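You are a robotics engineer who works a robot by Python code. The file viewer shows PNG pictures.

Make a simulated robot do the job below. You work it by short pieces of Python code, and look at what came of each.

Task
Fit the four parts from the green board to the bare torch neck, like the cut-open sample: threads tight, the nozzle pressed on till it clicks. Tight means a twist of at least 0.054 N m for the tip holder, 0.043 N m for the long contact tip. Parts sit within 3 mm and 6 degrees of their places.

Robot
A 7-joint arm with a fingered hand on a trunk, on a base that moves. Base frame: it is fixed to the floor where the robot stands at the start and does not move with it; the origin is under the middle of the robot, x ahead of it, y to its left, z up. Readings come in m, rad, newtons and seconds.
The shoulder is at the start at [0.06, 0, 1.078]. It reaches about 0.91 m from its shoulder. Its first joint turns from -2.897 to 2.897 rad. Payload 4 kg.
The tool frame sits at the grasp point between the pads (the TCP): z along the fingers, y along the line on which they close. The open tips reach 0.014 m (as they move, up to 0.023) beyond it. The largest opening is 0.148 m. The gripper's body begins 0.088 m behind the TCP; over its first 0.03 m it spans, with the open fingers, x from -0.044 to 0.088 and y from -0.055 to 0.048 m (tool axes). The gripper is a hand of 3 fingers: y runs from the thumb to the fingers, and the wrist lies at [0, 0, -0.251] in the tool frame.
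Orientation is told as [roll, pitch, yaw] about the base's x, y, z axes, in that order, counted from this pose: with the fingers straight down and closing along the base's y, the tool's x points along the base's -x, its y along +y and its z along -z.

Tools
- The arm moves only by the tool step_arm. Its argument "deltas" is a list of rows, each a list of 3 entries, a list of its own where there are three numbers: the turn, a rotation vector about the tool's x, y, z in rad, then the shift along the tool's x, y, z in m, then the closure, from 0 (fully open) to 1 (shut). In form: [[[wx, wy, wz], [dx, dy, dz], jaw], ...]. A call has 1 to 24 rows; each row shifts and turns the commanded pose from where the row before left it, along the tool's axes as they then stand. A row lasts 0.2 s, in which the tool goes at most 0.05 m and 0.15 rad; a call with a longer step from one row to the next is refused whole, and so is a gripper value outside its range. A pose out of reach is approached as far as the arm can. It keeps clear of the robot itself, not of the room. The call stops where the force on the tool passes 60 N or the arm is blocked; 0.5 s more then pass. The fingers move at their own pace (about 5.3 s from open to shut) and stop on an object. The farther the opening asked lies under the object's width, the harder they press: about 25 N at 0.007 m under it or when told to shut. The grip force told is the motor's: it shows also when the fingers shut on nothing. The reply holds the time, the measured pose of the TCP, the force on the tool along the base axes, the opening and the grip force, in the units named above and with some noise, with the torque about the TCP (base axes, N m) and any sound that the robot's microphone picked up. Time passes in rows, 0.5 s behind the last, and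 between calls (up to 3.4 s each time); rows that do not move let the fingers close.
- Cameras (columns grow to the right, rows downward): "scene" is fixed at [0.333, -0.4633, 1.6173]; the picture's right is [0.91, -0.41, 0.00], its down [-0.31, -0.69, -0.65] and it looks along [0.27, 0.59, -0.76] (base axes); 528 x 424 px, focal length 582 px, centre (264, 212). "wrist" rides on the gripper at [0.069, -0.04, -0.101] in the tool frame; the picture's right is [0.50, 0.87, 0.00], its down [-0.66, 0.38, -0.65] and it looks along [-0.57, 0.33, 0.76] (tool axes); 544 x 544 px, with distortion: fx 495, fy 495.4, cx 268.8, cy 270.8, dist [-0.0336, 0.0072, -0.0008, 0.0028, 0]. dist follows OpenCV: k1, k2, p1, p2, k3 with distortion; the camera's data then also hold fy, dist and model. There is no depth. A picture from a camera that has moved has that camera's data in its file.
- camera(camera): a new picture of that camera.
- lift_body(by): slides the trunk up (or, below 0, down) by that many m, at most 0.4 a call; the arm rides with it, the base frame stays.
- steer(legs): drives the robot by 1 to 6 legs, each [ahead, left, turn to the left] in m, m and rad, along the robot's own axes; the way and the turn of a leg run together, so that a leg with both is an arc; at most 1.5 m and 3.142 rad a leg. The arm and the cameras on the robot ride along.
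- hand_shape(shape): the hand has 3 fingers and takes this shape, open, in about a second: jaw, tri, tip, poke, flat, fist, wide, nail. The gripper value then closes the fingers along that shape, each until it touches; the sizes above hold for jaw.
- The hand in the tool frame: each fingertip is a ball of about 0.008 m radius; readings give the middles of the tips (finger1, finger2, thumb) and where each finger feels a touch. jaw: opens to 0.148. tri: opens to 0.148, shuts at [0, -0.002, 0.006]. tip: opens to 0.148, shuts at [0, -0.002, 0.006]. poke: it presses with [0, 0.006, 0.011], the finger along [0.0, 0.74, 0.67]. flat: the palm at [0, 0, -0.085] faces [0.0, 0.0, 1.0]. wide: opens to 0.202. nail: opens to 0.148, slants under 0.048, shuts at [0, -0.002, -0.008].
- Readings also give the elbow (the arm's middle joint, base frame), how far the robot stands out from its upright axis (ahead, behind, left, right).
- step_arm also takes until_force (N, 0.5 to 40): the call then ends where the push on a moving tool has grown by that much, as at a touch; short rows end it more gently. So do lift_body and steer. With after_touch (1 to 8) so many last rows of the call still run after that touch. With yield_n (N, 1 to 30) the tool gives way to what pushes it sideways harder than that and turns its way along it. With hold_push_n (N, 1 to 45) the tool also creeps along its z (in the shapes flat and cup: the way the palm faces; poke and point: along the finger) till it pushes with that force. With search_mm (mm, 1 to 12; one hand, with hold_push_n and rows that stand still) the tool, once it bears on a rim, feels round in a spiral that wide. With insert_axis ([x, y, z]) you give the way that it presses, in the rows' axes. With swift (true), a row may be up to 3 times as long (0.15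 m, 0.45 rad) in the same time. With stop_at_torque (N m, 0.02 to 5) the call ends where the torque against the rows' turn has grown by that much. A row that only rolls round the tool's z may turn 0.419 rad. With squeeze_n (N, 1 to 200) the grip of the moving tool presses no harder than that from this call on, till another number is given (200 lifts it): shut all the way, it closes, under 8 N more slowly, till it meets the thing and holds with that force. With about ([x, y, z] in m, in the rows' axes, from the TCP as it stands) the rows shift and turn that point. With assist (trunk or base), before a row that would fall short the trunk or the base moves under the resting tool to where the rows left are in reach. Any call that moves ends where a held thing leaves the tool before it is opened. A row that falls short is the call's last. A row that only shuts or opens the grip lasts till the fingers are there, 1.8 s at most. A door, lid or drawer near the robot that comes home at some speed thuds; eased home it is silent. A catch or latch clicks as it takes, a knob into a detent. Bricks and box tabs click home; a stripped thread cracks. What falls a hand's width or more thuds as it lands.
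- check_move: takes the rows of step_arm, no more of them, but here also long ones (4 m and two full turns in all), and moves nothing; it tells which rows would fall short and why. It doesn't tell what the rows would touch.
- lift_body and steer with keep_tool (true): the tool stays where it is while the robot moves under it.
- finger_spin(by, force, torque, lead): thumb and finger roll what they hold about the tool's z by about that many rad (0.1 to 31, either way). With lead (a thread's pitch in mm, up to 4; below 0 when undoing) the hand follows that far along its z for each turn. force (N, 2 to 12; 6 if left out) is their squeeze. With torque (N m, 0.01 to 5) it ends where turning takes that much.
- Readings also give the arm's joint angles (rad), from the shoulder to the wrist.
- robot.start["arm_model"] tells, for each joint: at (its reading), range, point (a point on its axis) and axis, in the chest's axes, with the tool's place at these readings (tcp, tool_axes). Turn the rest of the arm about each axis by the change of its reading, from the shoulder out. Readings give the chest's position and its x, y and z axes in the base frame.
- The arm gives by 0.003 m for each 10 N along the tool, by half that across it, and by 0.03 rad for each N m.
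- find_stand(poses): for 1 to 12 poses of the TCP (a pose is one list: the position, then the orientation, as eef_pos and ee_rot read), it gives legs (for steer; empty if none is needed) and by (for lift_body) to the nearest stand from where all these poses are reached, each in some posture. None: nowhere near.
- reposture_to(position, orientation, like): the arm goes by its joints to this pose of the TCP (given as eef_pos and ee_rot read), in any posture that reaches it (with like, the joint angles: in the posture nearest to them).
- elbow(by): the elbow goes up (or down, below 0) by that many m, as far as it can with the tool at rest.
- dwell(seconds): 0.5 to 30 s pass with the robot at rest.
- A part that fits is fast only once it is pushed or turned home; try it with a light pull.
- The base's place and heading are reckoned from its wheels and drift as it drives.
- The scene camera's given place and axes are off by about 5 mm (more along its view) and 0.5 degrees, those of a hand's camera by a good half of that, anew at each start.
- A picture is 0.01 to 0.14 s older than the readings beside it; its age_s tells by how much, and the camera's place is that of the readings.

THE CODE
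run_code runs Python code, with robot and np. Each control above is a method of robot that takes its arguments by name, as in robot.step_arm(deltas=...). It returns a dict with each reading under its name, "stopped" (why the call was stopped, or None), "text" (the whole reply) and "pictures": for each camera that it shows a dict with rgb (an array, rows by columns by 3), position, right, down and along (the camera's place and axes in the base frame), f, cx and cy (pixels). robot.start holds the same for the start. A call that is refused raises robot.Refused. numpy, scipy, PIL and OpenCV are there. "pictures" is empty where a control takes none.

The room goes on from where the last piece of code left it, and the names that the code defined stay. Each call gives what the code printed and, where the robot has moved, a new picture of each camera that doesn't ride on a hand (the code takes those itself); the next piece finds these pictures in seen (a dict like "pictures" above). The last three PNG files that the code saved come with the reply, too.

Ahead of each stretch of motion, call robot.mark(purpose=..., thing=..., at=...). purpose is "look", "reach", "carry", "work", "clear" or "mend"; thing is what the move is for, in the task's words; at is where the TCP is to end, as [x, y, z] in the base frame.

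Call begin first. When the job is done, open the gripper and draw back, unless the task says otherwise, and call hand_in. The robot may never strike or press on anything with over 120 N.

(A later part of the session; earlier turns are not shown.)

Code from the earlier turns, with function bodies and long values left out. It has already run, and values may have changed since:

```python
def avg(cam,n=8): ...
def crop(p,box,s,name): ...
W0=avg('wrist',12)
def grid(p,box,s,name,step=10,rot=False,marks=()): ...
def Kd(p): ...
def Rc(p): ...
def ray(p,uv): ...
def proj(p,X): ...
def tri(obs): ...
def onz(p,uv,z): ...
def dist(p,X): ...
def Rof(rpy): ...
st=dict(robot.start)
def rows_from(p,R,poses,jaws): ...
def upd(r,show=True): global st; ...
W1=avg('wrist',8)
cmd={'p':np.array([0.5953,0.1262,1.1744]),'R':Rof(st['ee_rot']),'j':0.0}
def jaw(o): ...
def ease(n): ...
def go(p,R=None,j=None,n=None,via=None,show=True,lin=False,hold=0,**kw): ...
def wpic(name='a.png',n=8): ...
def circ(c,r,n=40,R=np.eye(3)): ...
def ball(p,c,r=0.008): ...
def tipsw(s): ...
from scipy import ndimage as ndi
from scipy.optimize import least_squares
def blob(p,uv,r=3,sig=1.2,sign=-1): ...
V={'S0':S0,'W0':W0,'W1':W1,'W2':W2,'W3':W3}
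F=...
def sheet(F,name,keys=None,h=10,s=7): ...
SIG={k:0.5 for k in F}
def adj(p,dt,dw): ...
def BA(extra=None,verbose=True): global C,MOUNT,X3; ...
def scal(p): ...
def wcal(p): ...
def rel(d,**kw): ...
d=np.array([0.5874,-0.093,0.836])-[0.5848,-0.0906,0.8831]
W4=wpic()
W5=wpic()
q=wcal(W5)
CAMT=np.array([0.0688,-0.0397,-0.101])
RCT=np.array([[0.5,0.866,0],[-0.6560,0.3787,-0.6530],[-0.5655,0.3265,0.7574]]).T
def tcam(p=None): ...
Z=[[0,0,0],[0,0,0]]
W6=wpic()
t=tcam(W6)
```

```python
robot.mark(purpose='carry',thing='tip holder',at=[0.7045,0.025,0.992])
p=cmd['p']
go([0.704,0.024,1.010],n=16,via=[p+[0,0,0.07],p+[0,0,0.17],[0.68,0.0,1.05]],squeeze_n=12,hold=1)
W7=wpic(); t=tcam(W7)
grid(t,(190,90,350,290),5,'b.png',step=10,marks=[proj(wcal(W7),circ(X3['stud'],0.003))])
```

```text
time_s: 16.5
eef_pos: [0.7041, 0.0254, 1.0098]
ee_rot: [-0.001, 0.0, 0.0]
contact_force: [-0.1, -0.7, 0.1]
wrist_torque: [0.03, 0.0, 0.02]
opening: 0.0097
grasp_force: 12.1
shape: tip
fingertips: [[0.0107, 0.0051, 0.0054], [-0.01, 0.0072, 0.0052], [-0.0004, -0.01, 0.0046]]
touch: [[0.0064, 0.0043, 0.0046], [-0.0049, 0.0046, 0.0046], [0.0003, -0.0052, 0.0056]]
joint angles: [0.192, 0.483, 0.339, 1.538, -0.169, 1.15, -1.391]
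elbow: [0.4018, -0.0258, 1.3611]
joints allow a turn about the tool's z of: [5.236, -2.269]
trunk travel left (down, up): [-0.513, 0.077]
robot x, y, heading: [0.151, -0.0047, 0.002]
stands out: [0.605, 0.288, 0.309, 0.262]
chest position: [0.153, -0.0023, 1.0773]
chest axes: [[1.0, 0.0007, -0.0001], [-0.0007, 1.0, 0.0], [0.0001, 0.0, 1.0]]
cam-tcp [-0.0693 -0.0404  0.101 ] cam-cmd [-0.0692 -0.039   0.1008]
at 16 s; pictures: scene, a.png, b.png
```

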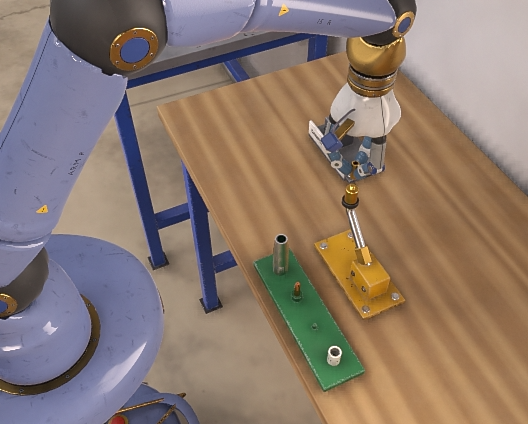

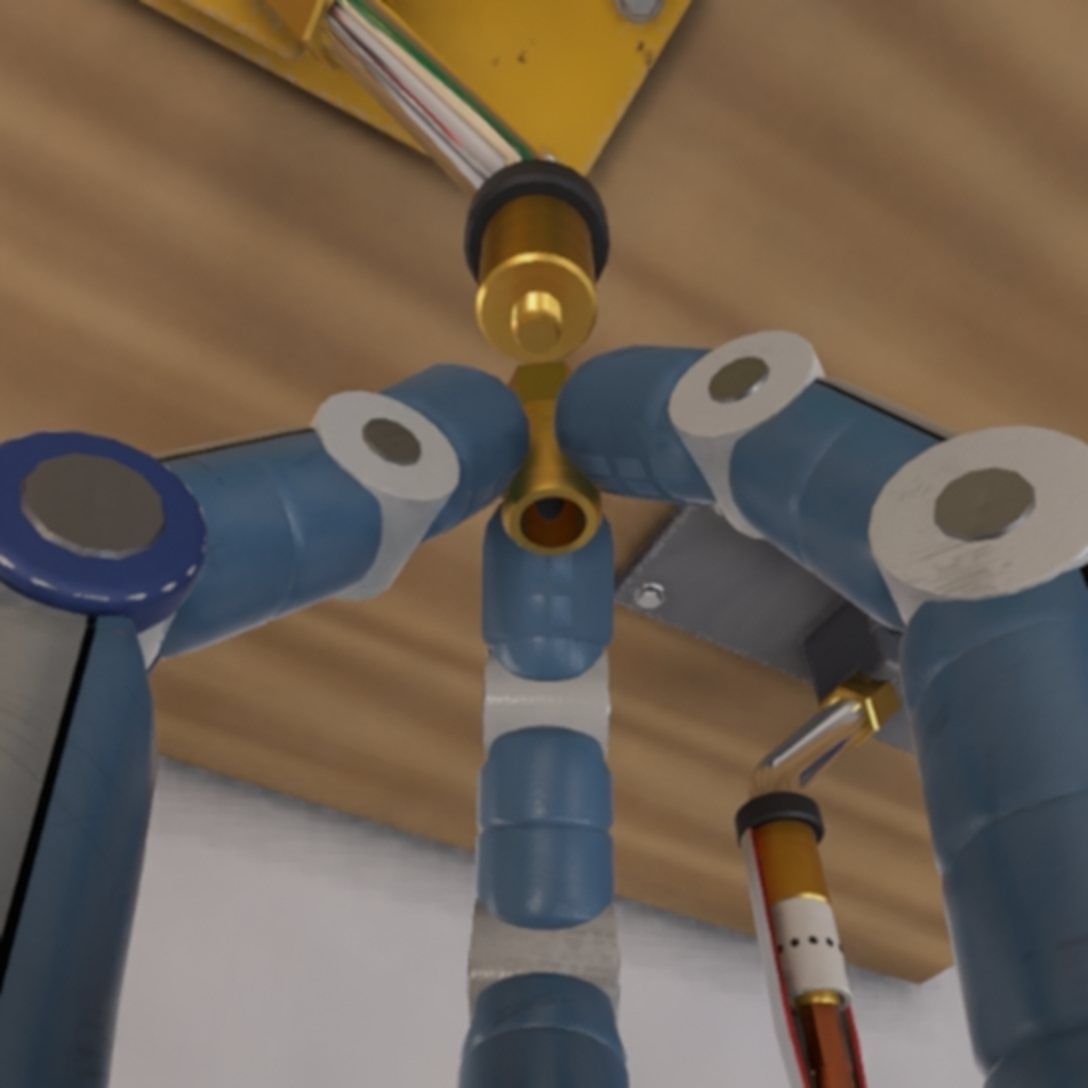

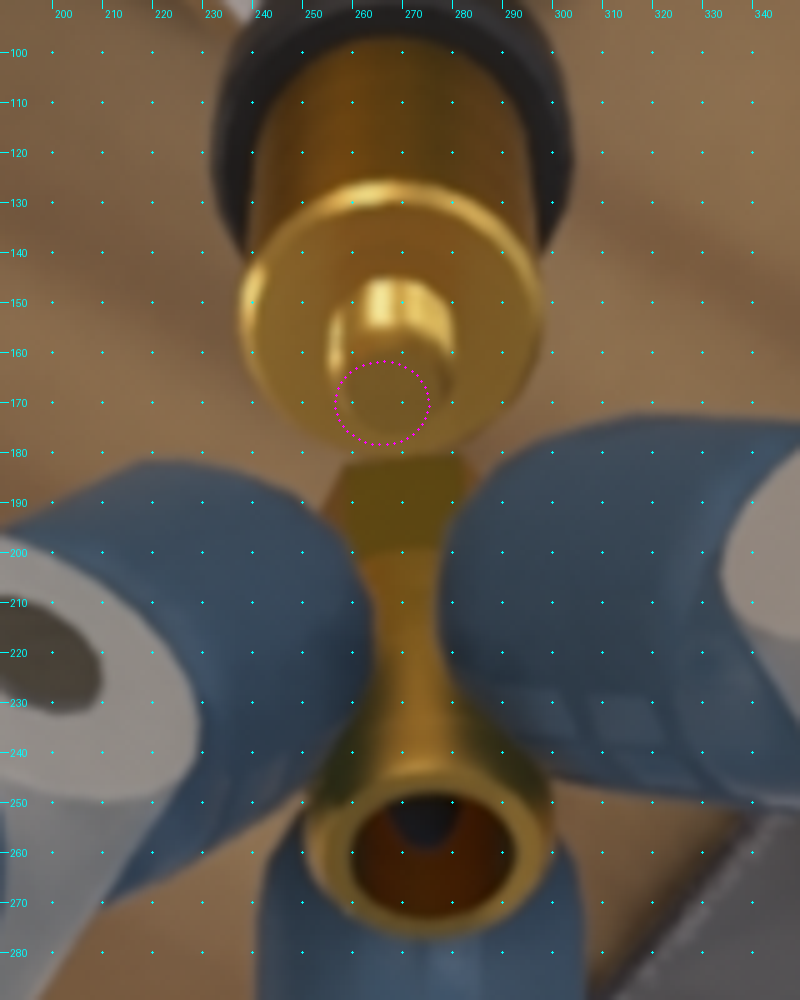

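```python
def edges(p,c,r,ang=None,w=3,n=48,R=np.eye(3),sign=0,sig=0.7,shift=(0,0)):
    a=np.linspace(0,2*np.pi,n,endpoint=False)
    pts=proj(p,circ(c,r,n,R))+shift; tg=np.roll(pts,-1,0)-np.roll(pts,1,0); nr=np.c_[tg[:,1],-tg[:,0]]; nr/=np.linalg.norm(nr,axis=1)[:,None]
    cc=pts.mean(0); nr*=np.sign(((pts-cc)*nr).sum(1))[:,None]
    im=ndi.gaussian_filter(p['rgb'].astype(float),(sig,sig,0)); s=np.arange(-w,w+.01,0.1); out=[]
    co=[ndi.spline_filter(im[...,k]) for k in range(3)]
    for q,m in zip(pts,nr):
        th=np.degrees(np.arctan2(m[1],m[0]))%360
        if ang and not any(lo<=th<=hi for lo,hi in ang): continue
        xy=q+s[:,None]*m; pr=np.array([ndi.map_coordinates(co[k],[xy[:,1],xy[:,0]],order=3,prefilter=False) for k in range(3)])
        g=np.gradient(pr,axis=1); g=np.linalg.norm(g,axis=0) if sign==0 else sign*g.sum(0); i=g.argmax()
        if 1<i<len(s)-2: out.append(xy[i])
    return np.array(out)
def fitc(p,e,z):
    P=np.array([onz(p,uv,z)[:2] for uv in e])
    s=least_squares(lambda x:(np.linalg.norm(P-x[:2],axis=1)-x[2])*1e3,np.r_[P.mean(0),P.std(0).mean()*1.4],loss='cauchy',f_scale=0.1,x_scale=1e-3)
    c=np.r_[s.x[:2],z]; return c,s.x[2],proj(p,c)[0],np.median(abs(s.fun))
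def rim(p,uv,z,r,**kw):
    c=onz(p,uv,z)
    e=edges(p,c,r,**kw); o=fitc(p,e,z); return o+(e,)
V.update(W4=W4,W5=W5,W7=W7)
for v,uv in {'W2':(203.3,14.6),'W3':(253.6,166.8),'W4':(256,255),'W5':(269.3,254)}.items():
    o=rim(wcal(V[v]),uv,0.8402,0.0041,sign=1,w=2.5); print(v,o[:4]); F['hold'][v]=tuple(o[2])
F['seat']={};SIG['seat']=0.4;E={}
for v,uv,w in (('S0',(351.9,188.6),1.2),('W1',(47.5,95.5),2.5),('W7',(267.8,153.5),3)):
    p=C['S0'] if v=='S0' else wcal(V[v]); o=rim(p,uv,0.961,0.010,w=w); print(v,o[:4]); F['seat'][v]=tuple(o[2]);E[v]=o[4]
grid(W1,(20,50,95,125),11,'a.png',marks=[E['W1']]); grid(W7,(222,70,315,190),8,'b.png',marks=[E['W7']])
q=C['W2'];grid(q,(275,345,335,455),9,'c.png',marks=[proj(q,circ([.7048,.0248,.961],.01)),proj(q,circ([.7048,.0248,.9676],.003))])
```

```text
W2 (array([ 0.5877, -0.0937,  0.8402]), np.float64(0.003954550204470949), array([203.2963,  14.7104]), np.float64(0.02521517729035458))
W3 (array([ 0.5873, -0.0943,  0.8402]), np.float64(0.0040356444500883595), array([253.5509, 167.2203]), np.float64(0.012700502755238954))
W4 (array([ 0.5881, -0.0934,  0.8402]), np.float64(0.00411583974241106), array([256.0058, 255.5251]), np.float64(0.01342420389808651))
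W5 (array([ 0.5885, -0.0924,  0.8402]), np.float64(0.004142627466728773), array([269.3395, 254.4585]), np.float64(0.015524717746579018))
S0 (array([0.7039, 0.0241, 0.961 ]), np.float64(0.010379682818716165), array([351.8892, 188.5957]), np.float64(0.1796870291439715))
W1 (array([0.7037, 0.0252, 0.961 ]), np.float64(0.009934720351931818), array([46.6887, 96.3208]), np.float64(0.08517953360061108))
W7 (array([0.7027, 0.0243, 0.961 ]), np.float64(0.010003769542604507), array([268.0348, 154.5972]), np.float64(0.041460982460970325))
at 16 s; pictures: a.png, b.png, c.png
```

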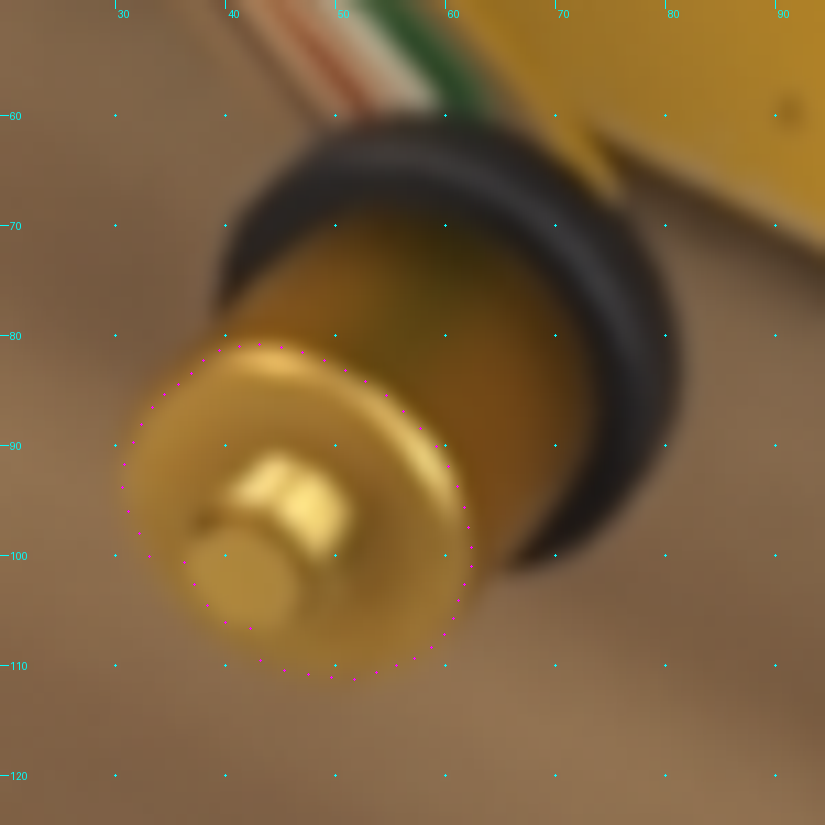

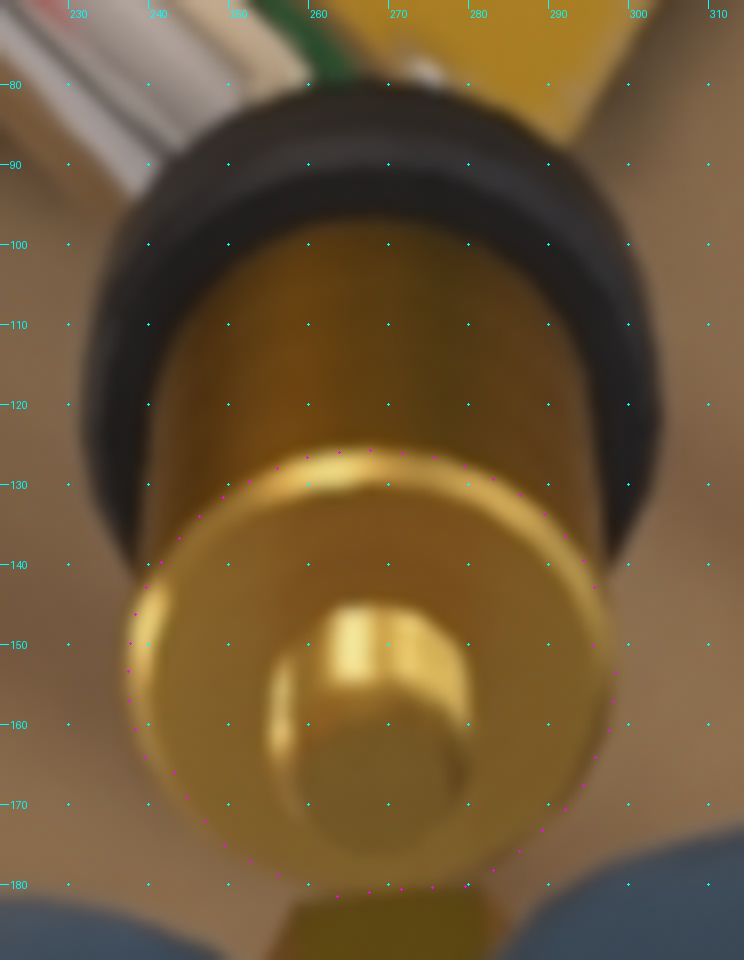

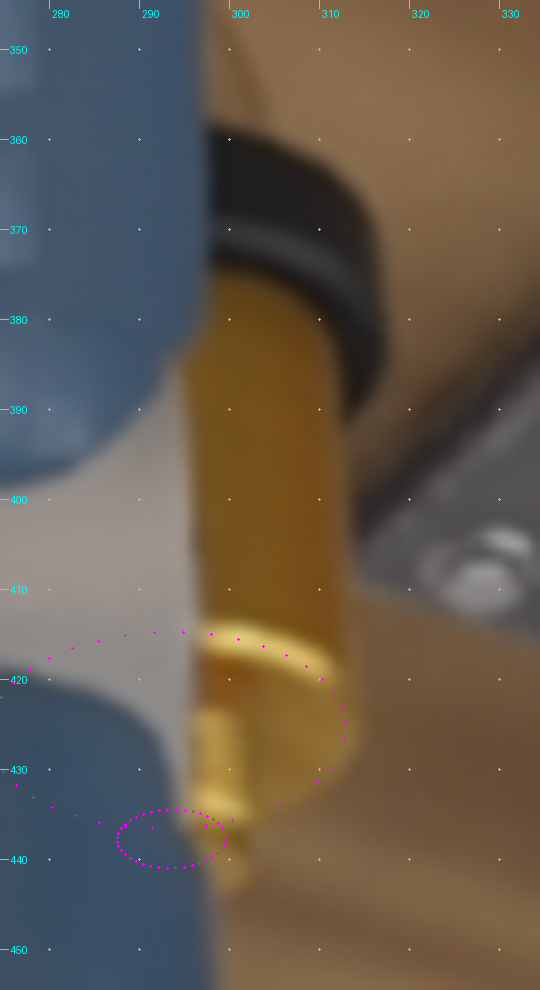

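```python
F['B']['W7']=blob(W7,(260.5,28.5),2,1.5);F['C']['W7']=blob(W7,(247,31),2,1.5);F['sb1']['W7']=(323.7,299)
F['stud'].update(W7=(268.3,167.5),W1=(41.4,102.2),W2=(295.2,440.3)); F['seat']['W2']=(295.2,424.5); F['stud'].pop('S0')
TIPOBS=[('W5',c,proj(W5,c)[0]+d) for c,d in zip(tipsw(W5['st']),[(0,0)]*3)][:0]
def extra(C,X): return np.zeros(0)
# tool-frame fingertip constraints
tn={'position':CAMT,'right':RCT[:,0],'down':RCT[:,1],'along':RCT[:,2]}; tn.update({k:W0[k] for k in('f','fy','cx','cy','dist')}); 
def asW(v,ct): return V[v]['position']+Rc(V[v])@(Rc(tn).T@(np.array(ct)-CAMT))
TIPOBS=[('W5',asW('W5',[0.0172,0.0099,0.006]),np.array([335,203.])),('W5',asW('W5',[0,-0.0199,0.006]),np.array([198.5,203.])),('W4',asW('W4',[-0.0225,0.013,0.006]),np.array([268,306.]))]
BA(verbose=['hold','seat','stud','B','C','sb1','dif','tip','noz'])
sheet(F,'a.png',['B','C','sb1','stud'])
```

```text
cost 12.254677068858292 mount [ 0.0002 -0.      0.0017  0.0016  0.0014 -0.0001] [0.0006 0.0006 0.0021 0.003  0.003  0.0025]
S0 [-0.0046 -0.0016  0.0031] [-0.0081 -0.0012 -0.0048]
W0 [-0.0002 -0.0002  0.0001] [ 0.0001 -0.0002 -0.0001]
W1 [-0.0001 -0.0003 -0.0004] [-0.0009 -0.0002 -0.0004]
W2 [-0.0002 -0.0002 -0.    ] [-0.0004  0.0007  0.0001]
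W3 [0.0002 0.0007 0.0003] [ 0.0004 -0.0002  0.0003]
W4 [-0.0001  0.0002  0.    ] [0.0001 0.     0.0001]
W5 [-0.0002 -0.0005 -0.0004] [-0.0003  0.0002 -0.0001]
W7 [0.0003 0.0003 0.0003] [0.001  0.0001 0.0002]
B [0.7058 0.0211 0.8109] [0.0015 0.0011 0.002 ] {'W0': [0.0, 0.1], 'W1': [-0.1, 0.0], 'W2': [-0.1, -0.0], 'W3': [0.0, 0.0], 'S0': [-0.2, 0.3], 'W7': [0.1, 0.0]}
C [0.7101 0.0151 0.8109] [0.0015 0.0011 0.002 ] {'W0': [0.1, 0.0], 'W1': [0.0, 0.0], 'W2': [-0.0, 0.0], 'W3': [-0.0, 0.0], 'W7': [0.0, -0.0]}
tip [ 0.5857 -0.034   0.8545] [0.0013 0.001  0.0021] {'S0': [0.1, -0.0], 'W0': [0.0, -0.1], 'W2': [0.0, 0.0]}
hold [ 0.5866 -0.094   0.8425] [0.0014 0.0009 0.0022] {'S0': [-0.0, -0.0], 'W2': [-0.0, -0.0], 'W3': [0.0, 0.0], 'W4': [0.0, 0.0], 'W5': [-0.0, -0.0]}
dif [ 0.587  -0.1541  0.84  ] [0.0015 0.0009 0.0025] {'S0': [-0.2, 0.2], 'W3': [-0.0, 0.0]}
noz [0.585  0.0259 0.8979] [0.0015 0.0011 0.0023] {'S0': [-0.1, 0.1], 'W0': [-0.0, 0.0]}
stud [0.7028 0.0246 0.9706] [0.0014 0.001  0.0019] {'W1': [0.4, -0.6], 'W7': [-0.5, 0.2], 'W2': [0.4, 0.1]}
sb1 [0.8608 0.1697 0.8135] [0.0022 0.0016 0.0025] {'S0': [-0.3, 0.0], 'W0': [-0.1, 0.6], 'W1': [-0.2, 0.0], 'W2': [-0.0, -0.4], 'W7': [0.1, 0.1]}
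seat [0.7028 0.0247 0.9618] [0.0014 0.001  0.0019] {'S0': [-0.1, -0.2], 'W1': [0.1, -0.0], 'W7': [0.1, -0.0], 'W2': [-0.2, 0.0]}
at 16 s; pictures: a.png
```

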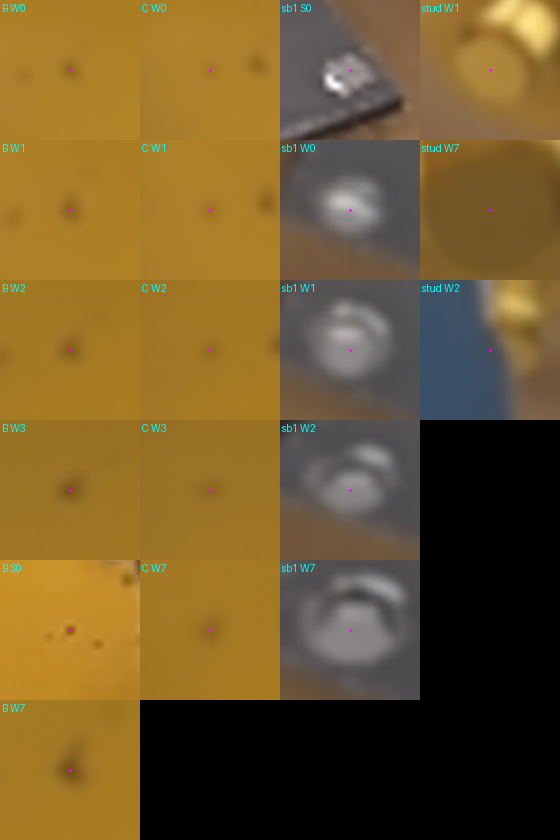

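```python
AZ=np.array([0.866,0.5,0]);RT=np.array([-0.5,0.866,0])
q=C['W5'];o=rim(q,(269.3,254.4),X3['hold'][2],0.0041,sign=1);print(o[:4])
for z in (0.812,0.814,0.816,0.818): print(z,(onz(q,(269.2,176),z)-o[0])@AZ, np.linalg.norm(onz(q,(246,213.5),z+.007)-onz(q,(292.5,212.7),z+.007)))
dz=C['W7']['position'][2]-C['W5']['position'][2]
q=C['W7']
for k in (0,0.001,0.002):
    o=rim(q,(276.2,260.5),X3['hold'][2]+dz+k,0.0041,sign=1);print(o[:4])
    a=onz(q,(258,182.5),0.815+dz+k);b=onz(q,(282,180),0.815+dz+k);e=b-a;n=np.array([e[1],-e[0],0])/np.linalg.norm(e)
    print('bottom',(a+b)/2+n*0.006,np.linalg.norm(e),n)
S7=scal(avg('scene',10))
N=X3['seat']
grid(S7,(330,150,380,215),14,'a.png',step=5,marks=[proj(S7,circ(o[0]-[0,0,.001],0.006)),proj(S7,circ((a+b)/2+n*.006-[0,0,.001],0.0065)),proj(S7,circ(N-[0,0,.027],0.0135))])
grid(q,(222,70,315,190),8,'b.png',marks=[proj(q,circ(N-[0,0,.025],0.0102)),proj(q,circ(N-[0,0,.027],0.0135))])
q=C['W1'];grid(q,(20,50,95,125),11,'c.png',marks=[proj(q,circ(N-[0,0,.025],0.0102)),proj(q,circ(N-[0,0,.027],0.0135))])
```

```text
(array([ 0.5866, -0.094 ,  0.8425]), np.float64(0.004051758685115076), array([269.3397, 254.4536]), np.float64(0.013328203908935694))
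0.812 -0.004408774393922678 0.01341341065903216
0.814 -0.0055628781325958885 0.013187705048525475
0.816 -0.006716981871269216 0.012961999438018767
0.818 -0.007871085609942544 0.01273629382751207
(array([0.7033, 0.0273, 1.0145]), np.float64(0.004129465116505443), array([276.0132, 260.9286]), np.float64(0.03282289182020108))
bottom [0.7032 0.0263 0.987 ] 0.006855123451082413 [0.8006 0.5991 0.    ]
(array([0.7026, 0.0269, 1.0155]), np.float64(0.00408672670178803), array([276.0123, 260.9412]), np.float64(0.033963122669537424))
bottom [0.7027 0.026  0.988 ] 0.0067993261304600625 [0.8006 0.5991 0.    ]
(array([0.7019, 0.0264, 1.0165]), np.float64(0.004042597674769131), array([276.0089, 260.9307]), np.float64(0.030655582590531465))
bottom [0.7022 0.0257 0.989 ] 0.00674352880983765 [0.8006 0.5991 0.    ]
at 16 s; pictures: a.png, b.png, c.png
```

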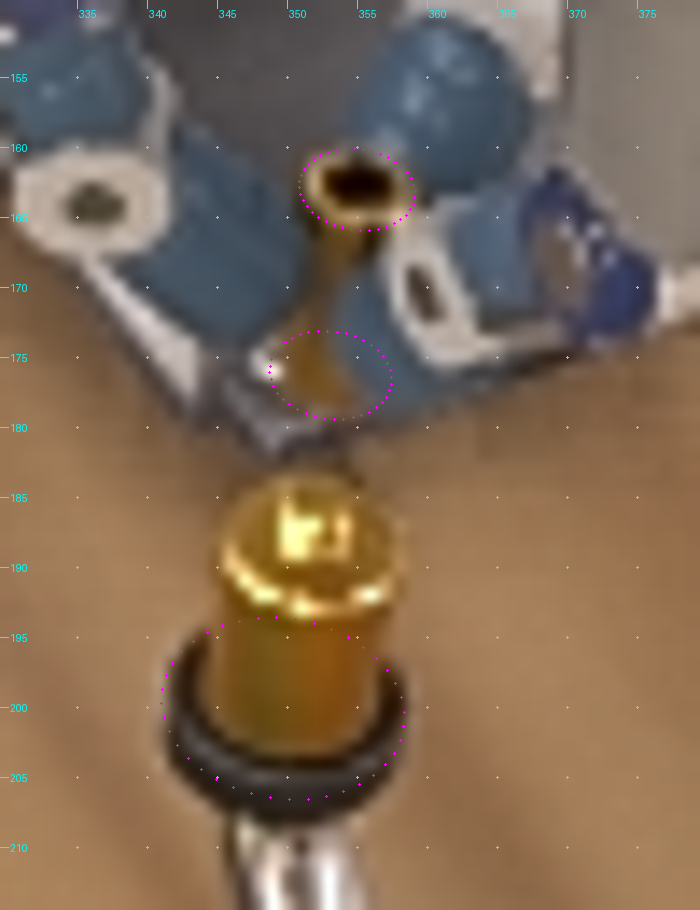

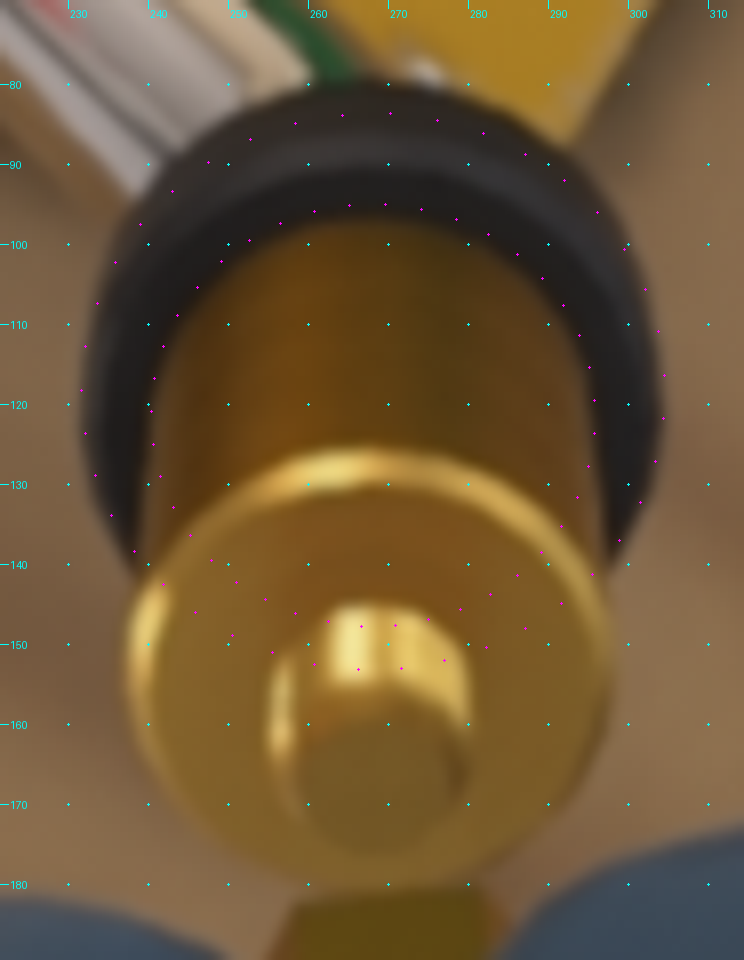

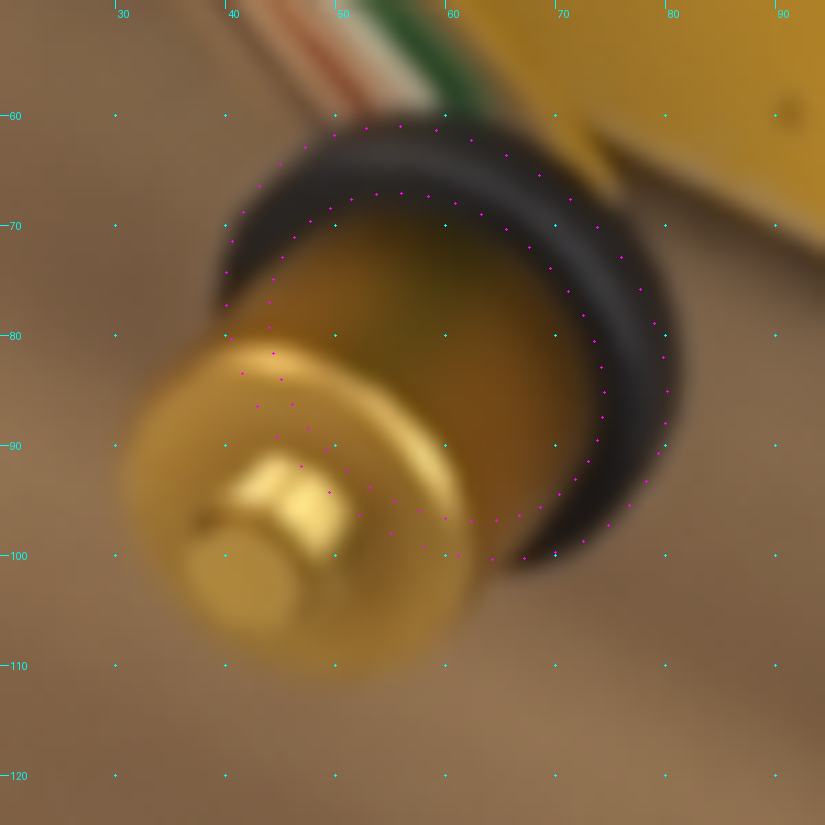

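```python
rel([0.0004,-0.0012,-0.014],n=4,hold=1)
W8=wpic(); q=wcal(W8)
o=rim(q,proj(q,N)[0],N[2],0.010,ang=[(180,360)],w=4);print(o[:4])
dz=q['position'][2]-C['W7']['position'][2]
o2=rim(q,(276.2,260.5),1.016+dz,0.0041,sign=1);print(o2[:4])
grid(q,(190,90,350,290),5,'a.png',step=10,marks=[o[4],proj(q,circ(o[0]-[0,0,.024],0.0102))])
```

```text
time_s: 18.0
eef_pos: [0.7046, 0.0235, 0.9952]
ee_rot: [-0.001, 0.0, 0.0]
contact_force: [-0.3, -1.4, -1.0]
wrist_torque: [0.0, 0.03, -0.04]
opening: 0.0085
grasp_force: 10.9
shape: tip
fingertips: [[0.0094, 0.0073, 0.0052], [-0.0112, 0.0058, 0.0059], [-0.0004, -0.01, 0.0046]]
touch: [[0.0049, 0.0035, 0.0057], [-0.0061, 0.0042, 0.0059], [0.0005, -0.0045, 0.0061]]
joint angles: [0.192, 0.497, 0.335, 1.562, -0.175, 1.112, -1.388]
elbow: [0.3993, -0.024, 1.3586]
joints allow a turn about the tool's z of: [5.236, -2.269]
trunk travel left (down, up): [-0.513, 0.077]
robot x, y, heading: [0.151, -0.0047, 0.002]
stands out: [0.605, 0.288, 0.309, 0.262]
chest position: [0.1529, -0.0023, 1.0773]
chest axes: [[1.0, 0.0007, -0.0001], [-0.0007, 1.0, 0.0], [0.0001, 0.0, 1.0]]
cam-tcp [-0.0689 -0.039   0.1014] cam-cmd [-0.0687 -0.0383  0.1006]
(array([0.7033, 0.0247, 0.9618]), np.float64(0.009962251062933221), array([270.6293, 178.3955]), np.float64(0.02382721795870374))
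(array([0.7037, 0.0256, 1.0015]), np.float64(0.004010802746408726), array([273.8348, 263.4707]), np.float64(0.034853767850976436))
at 18 s; pictures: scene, a.png
```

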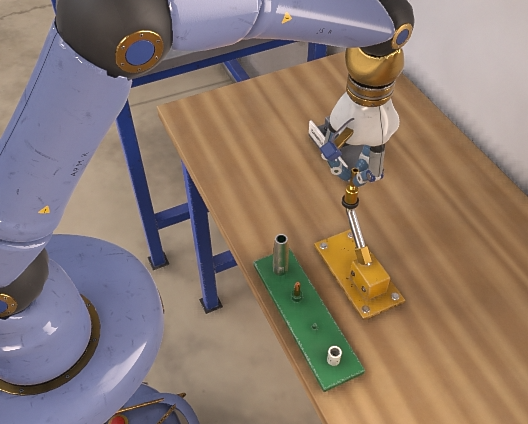

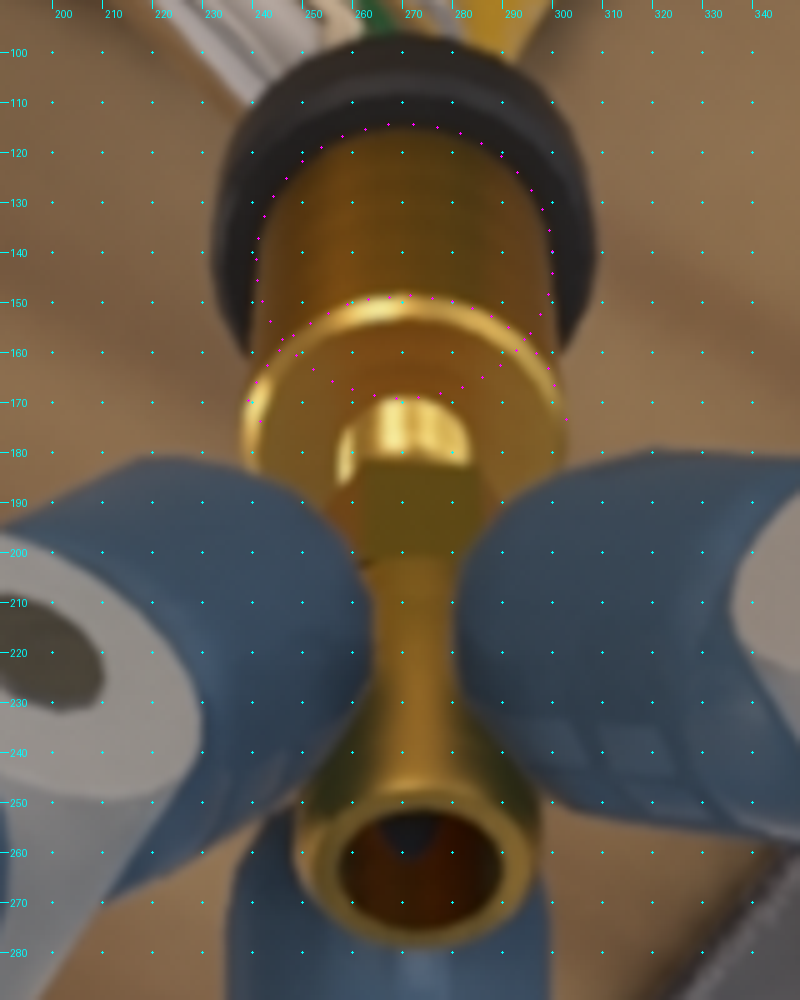

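```python
def trow(d,j=None,w=(0,0,0)): return [list(w),(cmd['R'].T@np.array(d,float)).tolist(),cmd['j'] if j is None else j]
r=upd(robot.step_arm(deltas=[trow([-.00015,-.0005,-0.001])]+[trow([0,0,-0.001])]*10,until_force=3)); print(r['stopped'])
def look(h=None,r_=0.0041,box=(190,110,350,310)):
    W=wpic(); q=wcal(W)
    try:
        o=rim(q,proj(q,N)[0],N[2],0.010,ang=[(200,340)],w=4);print('seat',o[:4]); mk=[o[4]]
    except Exception as e: mk=[]
    grid(q,box,5,'a.png',step=10,marks=mk); return W
W9=look()
```

```text
time_s: 20.7
eef_pos: [0.7044, 0.0236, 0.9878]
ee_rot: [-0.001, 0.0, 0.0]
contact_force: [-1.4, 0.4, 1.6]
wrist_torque: [-0.02, 0.02, -0.01]
opening: 0.0086
grasp_force: 11.9
shape: tip
fingertips: [[0.0101, 0.006, 0.0044], [-0.01, 0.0061, 0.0048], [-0.0004, -0.01, 0.0046]]
touch: [[0.0061, 0.003, 0.0056], [-0.0063, 0.0037, 0.0046], [0.0005, -0.0051, 0.0056]]
joint angles: [0.192, 0.506, 0.332, 1.573, -0.178, 1.093, -1.386]
elbow: [0.406, -0.0258, 1.3545]
joints allow a turn about the tool's z of: [5.236, -2.269]
trunk travel left (down, up): [-0.513, 0.077]
robot x, y, heading: [0.151, -0.0047, 0.002]
stands out: [0.605, 0.288, 0.309, 0.262]
chest position: [0.1529, -0.0023, 1.0773]
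chest axes: [[1.0, 0.0006, 0.0], [-0.0006, 1.0, -0.0001], [0.0, 0.0001, 1.0]]
stopped in row 11: the force on the tool changed by as much as was asked; the commanded pose now lies on the row's line, as far along as the tool got
stopped in row 11: the force on the tool changed by as much as was asked; the commanded pose now lies on the row's line, as far along as the tool got
cam-tcp [-0.0698 -0.0397  0.1009] cam-cmd [-0.0698 -0.0389  0.0927]
seat (array([0.6992, 0.0245, 0.9618]), np.float64(0.007367583424278026), array([276.6112, 184.8174]), np.float64(0.35965101790247933))
at 21 s; pictures: scene, a.png
```

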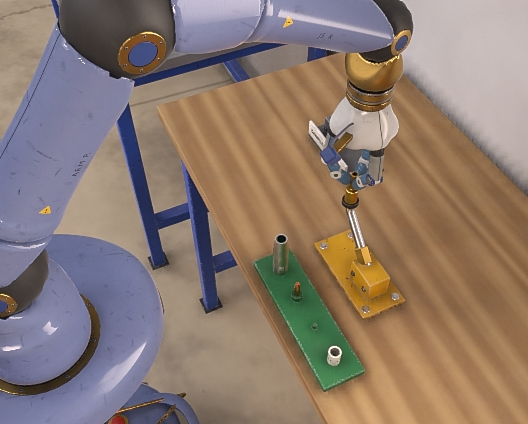

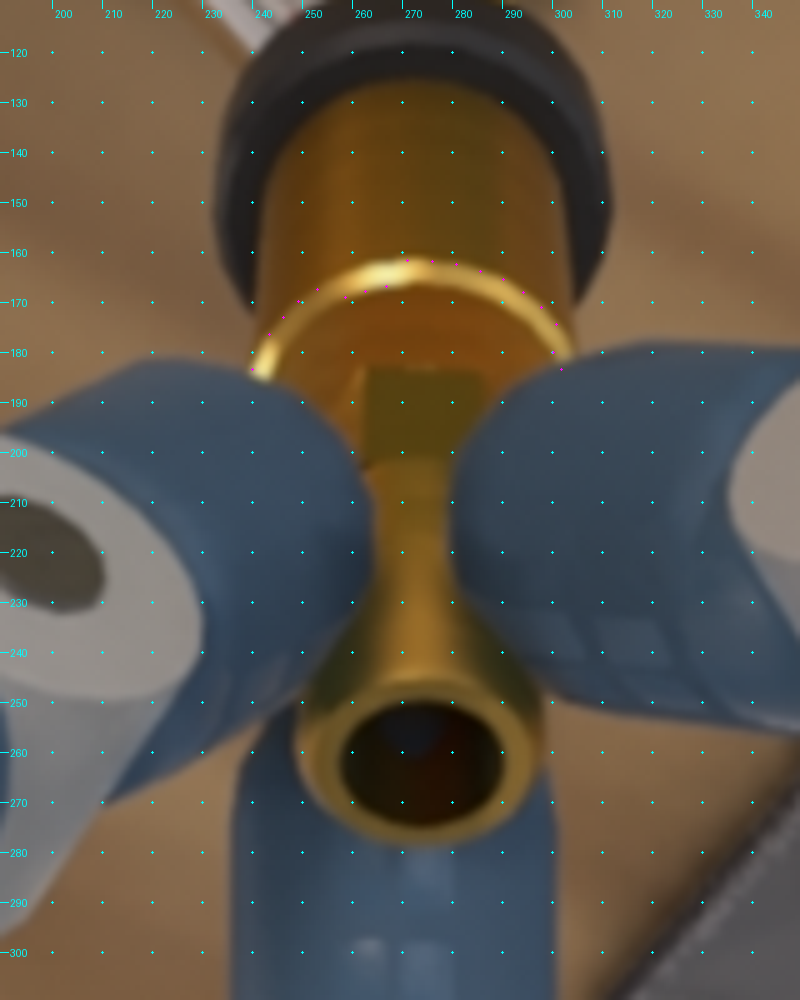

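```python
robot.mark(purpose='work',thing='tip holder',at=[0.7044,0.0236,0.983])
r=upd(robot.finger_spin(by=6.3,force=6,torque=0.075,lead=1.0)); print(r['stopped'])
W10=look()
```

```text
time_s: 36.4
eef_pos: [0.7047, 0.0241, 0.9874]
ee_rot: [-0.003, -0.006, 3.125]
contact_force: [-0.5, -0.6, 0.1]
mean force: [-0.31, -0.45, 0.05]
wrist_torque: [-0.01, 0.02, 0.0]
opening: 0.0143
grasp_force: 0.0
shape: tip
fingertips: [[0.0145, 0.0086, 0.0055], [-0.0138, 0.0087, 0.0058], [0.0001, -0.0165, 0.0063]]
joint angles: [-0.325, 0.52, -0.382, 1.564, 0.213, 1.105, 1.48]
elbow: [0.4024, 0.0488, 1.3541]
trunk travel left (down, up): [-0.513, 0.077]
robot x, y, heading: [0.151, -0.0047, 0.002]
stands out: [0.648, 0.288, 0.309, 0.262]
chest position: [0.153, -0.0022, 1.0773]
chest axes: [[1.0, 0.0007, -0.0001], [-0.0007, 1.0, -0.0001], [0.0001, 0.0001, 1.0]]
fingers rolled: 6.301
strokes: 3
None
cam-tcp [0.0687 0.0401 0.1   ] cam-cmd [0.069  0.0414 0.0914]
seat (array([0.7033, 0.0254, 0.9618]), np.float64(0.010219619843207694), array([270.7068, 197.5856]), np.float64(0.14980141191889632))
at 36 s; pictures: scene, a.png
```

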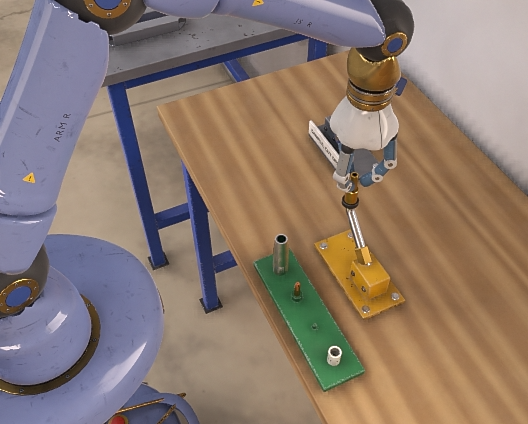

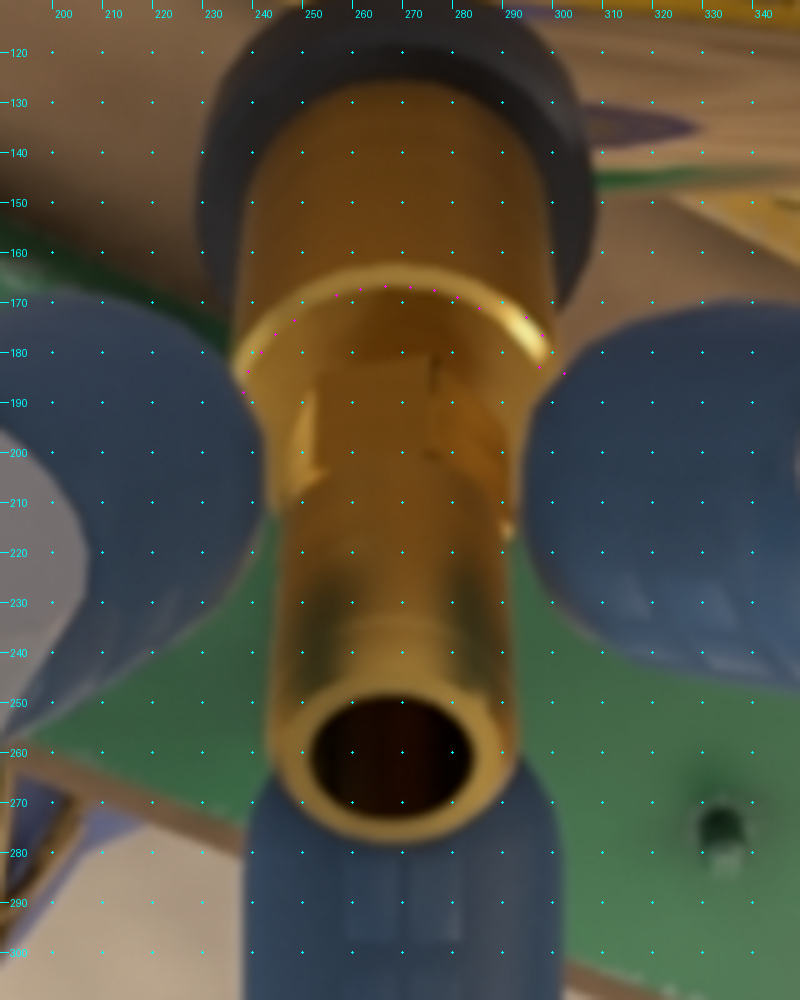

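```python
def neckfit(q,show=False):
    # foot of the brass seat against the black collar: strong edge
    c=N-[0,0,0.0238]
    e=edges(q,c,0.0102,ang=[(205,335)],w=7,sign=-1,n=72)
    P=np.array([onz(q,uv,c[2])[:2] for uv in e])
    s=least_squares(lambda x:(np.linalg.norm(P-x,axis=1)-0.0102)*1e3,c[:2],loss='soft_l1',f_scale=0.1,x_scale=1e-3)
    return s.x,e
def height(q,uv,xy):
    o,v=ray(q,uv); t=(xy-o[:2])@v[:2]/(v[:2]@v[:2]); X=o+t*v; return X[2]-N[2],X[:2]-xy
for W,uv in ((W7,None),(W8,None),(W9,(274,262.3)),(W10,(268,260.8))):
    q=wcal(W);xy,e=neckfit(q);print(xy)
    if uv:
        o=rim(q,uv,0.994,0.00405,sign=1);print(o[:3],height(q,o[2],xy))
```

```text
[0.7027 0.0243]
[0.7036 0.0248]
[0.7021 0.0249]
(array([0.702 , 0.0249, 0.994 ]), np.float64(0.0040434774636729474), array([273.9696, 262.5474])) (np.float64(0.032081074996998304), array([-0.,  0.]))
[0.704  0.0266]
(array([0.7051, 0.027 , 0.994 ]), np.float64(0.003960090863704252), array([267.862, 261.304])) (np.float64(0.030838688516815926), array([ 0.0001, -0.0001]))
at 36 s; pictures: none, as the robot has not moved
```

```python
r=upd(robot.finger_spin(by=25,force=8,torque=0.075,lead=1.25)); print(r['stopped'])
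def look(h=None,r_=0.00405,box=(190,110,350,310),sign=1,w=6):
    W=wpic(); q=wcal(W); xy,e=neckfit(q); print('neck',xy); mk=[e]
    if h:
        uv=proj(q,np.r_[xy,N[2]+h])[0]
        for ww in (w,2.5): o=rim(q,uv,N[2]+h,r_,sign=sign,w=ww); uv=o[2]
        print(o[:4],'height',height(q,uv,xy)); mk.append(o[4])
    grid(q,box,5,'a.png',step=10,marks=mk); return W
W11=look(0.028)
```

```text
time_s: 112.2
eef_pos: [0.7024, 0.0223, 0.9818]
ee_rot: [-0.015, -0.02, -2.986]
contact_force: [-0.5, -0.6, 1.0]
mean force: [-0.47, -1.03, 0.5]
wrist_torque: [0.0, 0.01, 0.04]
opening: 0.0144
grasp_force: 0.1
shape: tip
fingertips: [[0.0111, 0.0076, 0.0054], [-0.0059, 0.0075, 0.004], [0.0006, -0.0151, 0.0051]]
touch: [[0.0064, 0.0029, 0.0039], [-0.0022, 0.0017, 0.0041], [0.0012, -0.008, 0.0048]]
joint angles: [-0.291, 0.525, -0.349, 1.566, 0.206, 1.11, 1.306]
elbow: [0.4032, 0.0428, 1.3541]
trunk travel left (down, up): [-0.513, 0.077]
robot x, y, heading: [0.151, -0.0047, 0.002]
stands out: [0.64, 0.288, 0.309, 0.262]
chest position: [0.1529, -0.0023, 1.0773]
chest axes: [[1.0, 0.0008, 0.0], [-0.0008, 1.0, 0.0], [0.0, 0.0, 1.0]]
fingers rolled: 19.705
strokes: 11
stopped: the twist at the wrist rose to the torque asked for
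the twist at the wrist rose to the torque asked for
cam-tcp [0.0636 0.0498 0.1004] cam-cmd [0.0616 0.0493 0.0862]
neck [0.7042 0.0263]
(array([0.7052, 0.0273, 0.9898]), np.float64(0.0040250313200160814), array([263.3206, 254.1453]), np.float64(0.008207110676428184)) height (np.float64(0.026258003834859323), array([-0.0002,  0.0002]))
at 112 s; pictures: scene, a.png
```

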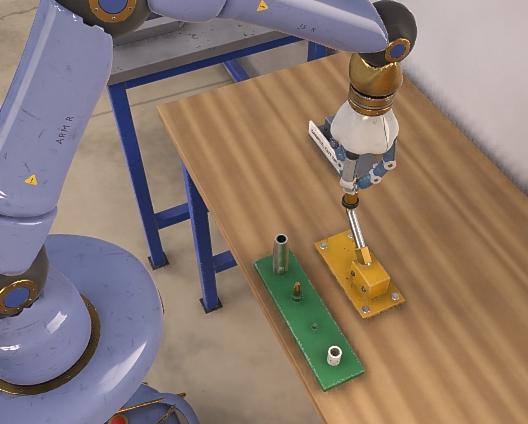

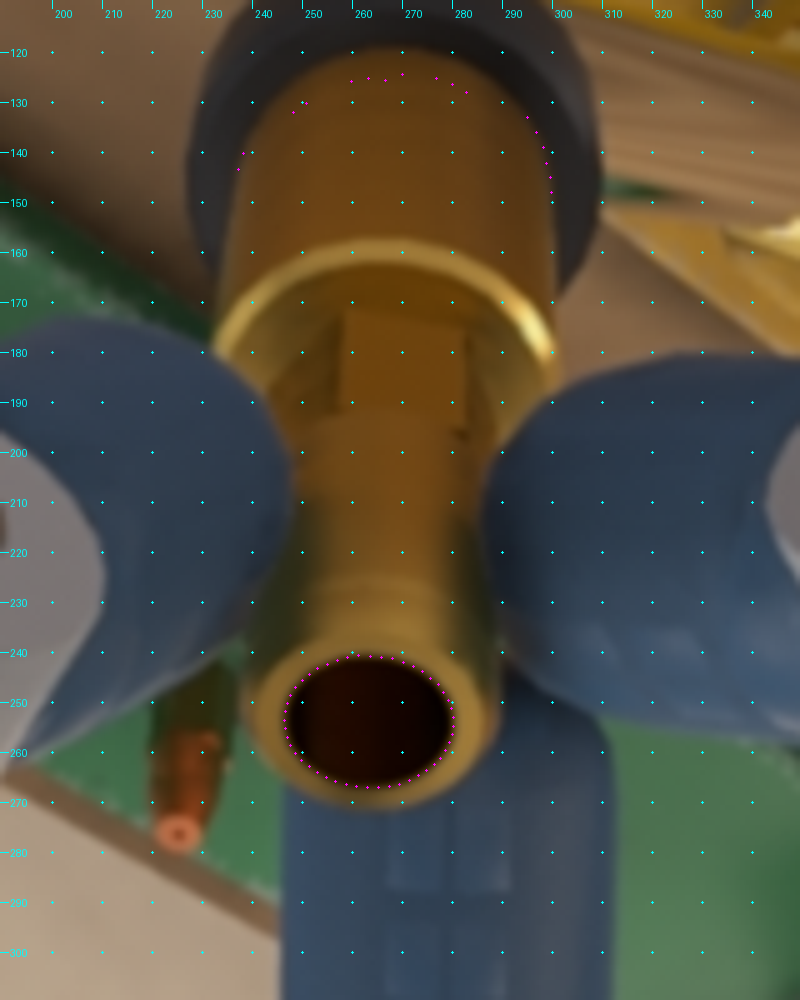

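```python
def neckfit(q):
    c=N-[0,0,0.0238]
    for w in (14,4):
        e=edges(q,c,0.0102,ang=[(215,325)] if w>5 else [(205,335)],w=w,sign=-1,n=72)
        P=np.array([onz(q,uv,c[2])[:2] for uv in e])
        s=least_squares(lambda x:(np.linalg.norm(P-x,axis=1)-0.0102)*1e3,c[:2],loss='soft_l1',f_scale=0.1,x_scale=1e-3); c=np.r_[s.x,c[2]]
    return s.x,e
q=wcal(W11);xy,e=neckfit(q);print(xy,height(q,(263.32,254.15),xy))
c=np.r_[xy,N[2]]
grid(q,(220,105,320,215),9,'a.png',marks=[e,proj(q,circ(c,0.01)),proj(q,circ(c+[0,0,.0005],0.006))])
crop(W11,(0,0,544,544),2,'b.png')
print({k:v for k,v in st.items() if k not in('text','pictures')})
S=scal(avg('scene',10));grid(S,(325,140,395,215),12,'c.png')
```

```text
[0.7053 0.0275] (np.float64(0.028239741957417963), array([ 0.    , -0.0001]))
{'stopped': 'the twist at the wrist rose to the torque asked for', 'time_s': 112.2, 'eef_pos': [0.7024, 0.0223, 0.9818], 'ee_rot': [-0.015, -0.02, -2.986], 'contact_force': [-0.5, -0.6, 1.0], 'mean force': [-0.47, -1.03, 0.5], 'wrist_torque': [0.0, 0.01, 0.04], 'opening': 0.0144, 'grasp_force': 0.1, 'shape': 'tip', 'fingertips': [[0.0111, 0.0076, 0.0054], [-0.0059, 0.0075, 0.004], [0.0006, -0.0151, 0.0051]], 'touch': [[0.0064, 0.0029, 0.0039], [-0.0022, 0.0017, 0.0041], [0.0012, -0.008, 0.0048]], 'joint angles': [-0.291, 0.525, -0.349, 1.566, 0.206, 1.11, 1.306], 'elbow': [0.4032, 0.0428, 1.3541], 'trunk travel left (down, up)': [-0.513, 0.077], 'robot x, y, heading': [0.151, -0.0047, 0.002], 'stands out': [0.64, 0.288, 0.309, 0.262], 'chest position': [0.1529, -0.0023, 1.0773], 'chest axes': [[1.0, 0.0008, 0.0], [-0.0008, 1.0, 0.0], [0.0, 0.0, 1.0]], 'fingers rolled': 19.705, 'strokes': 11}
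at 112 s; pictures: a.png, b.png, c.png
```

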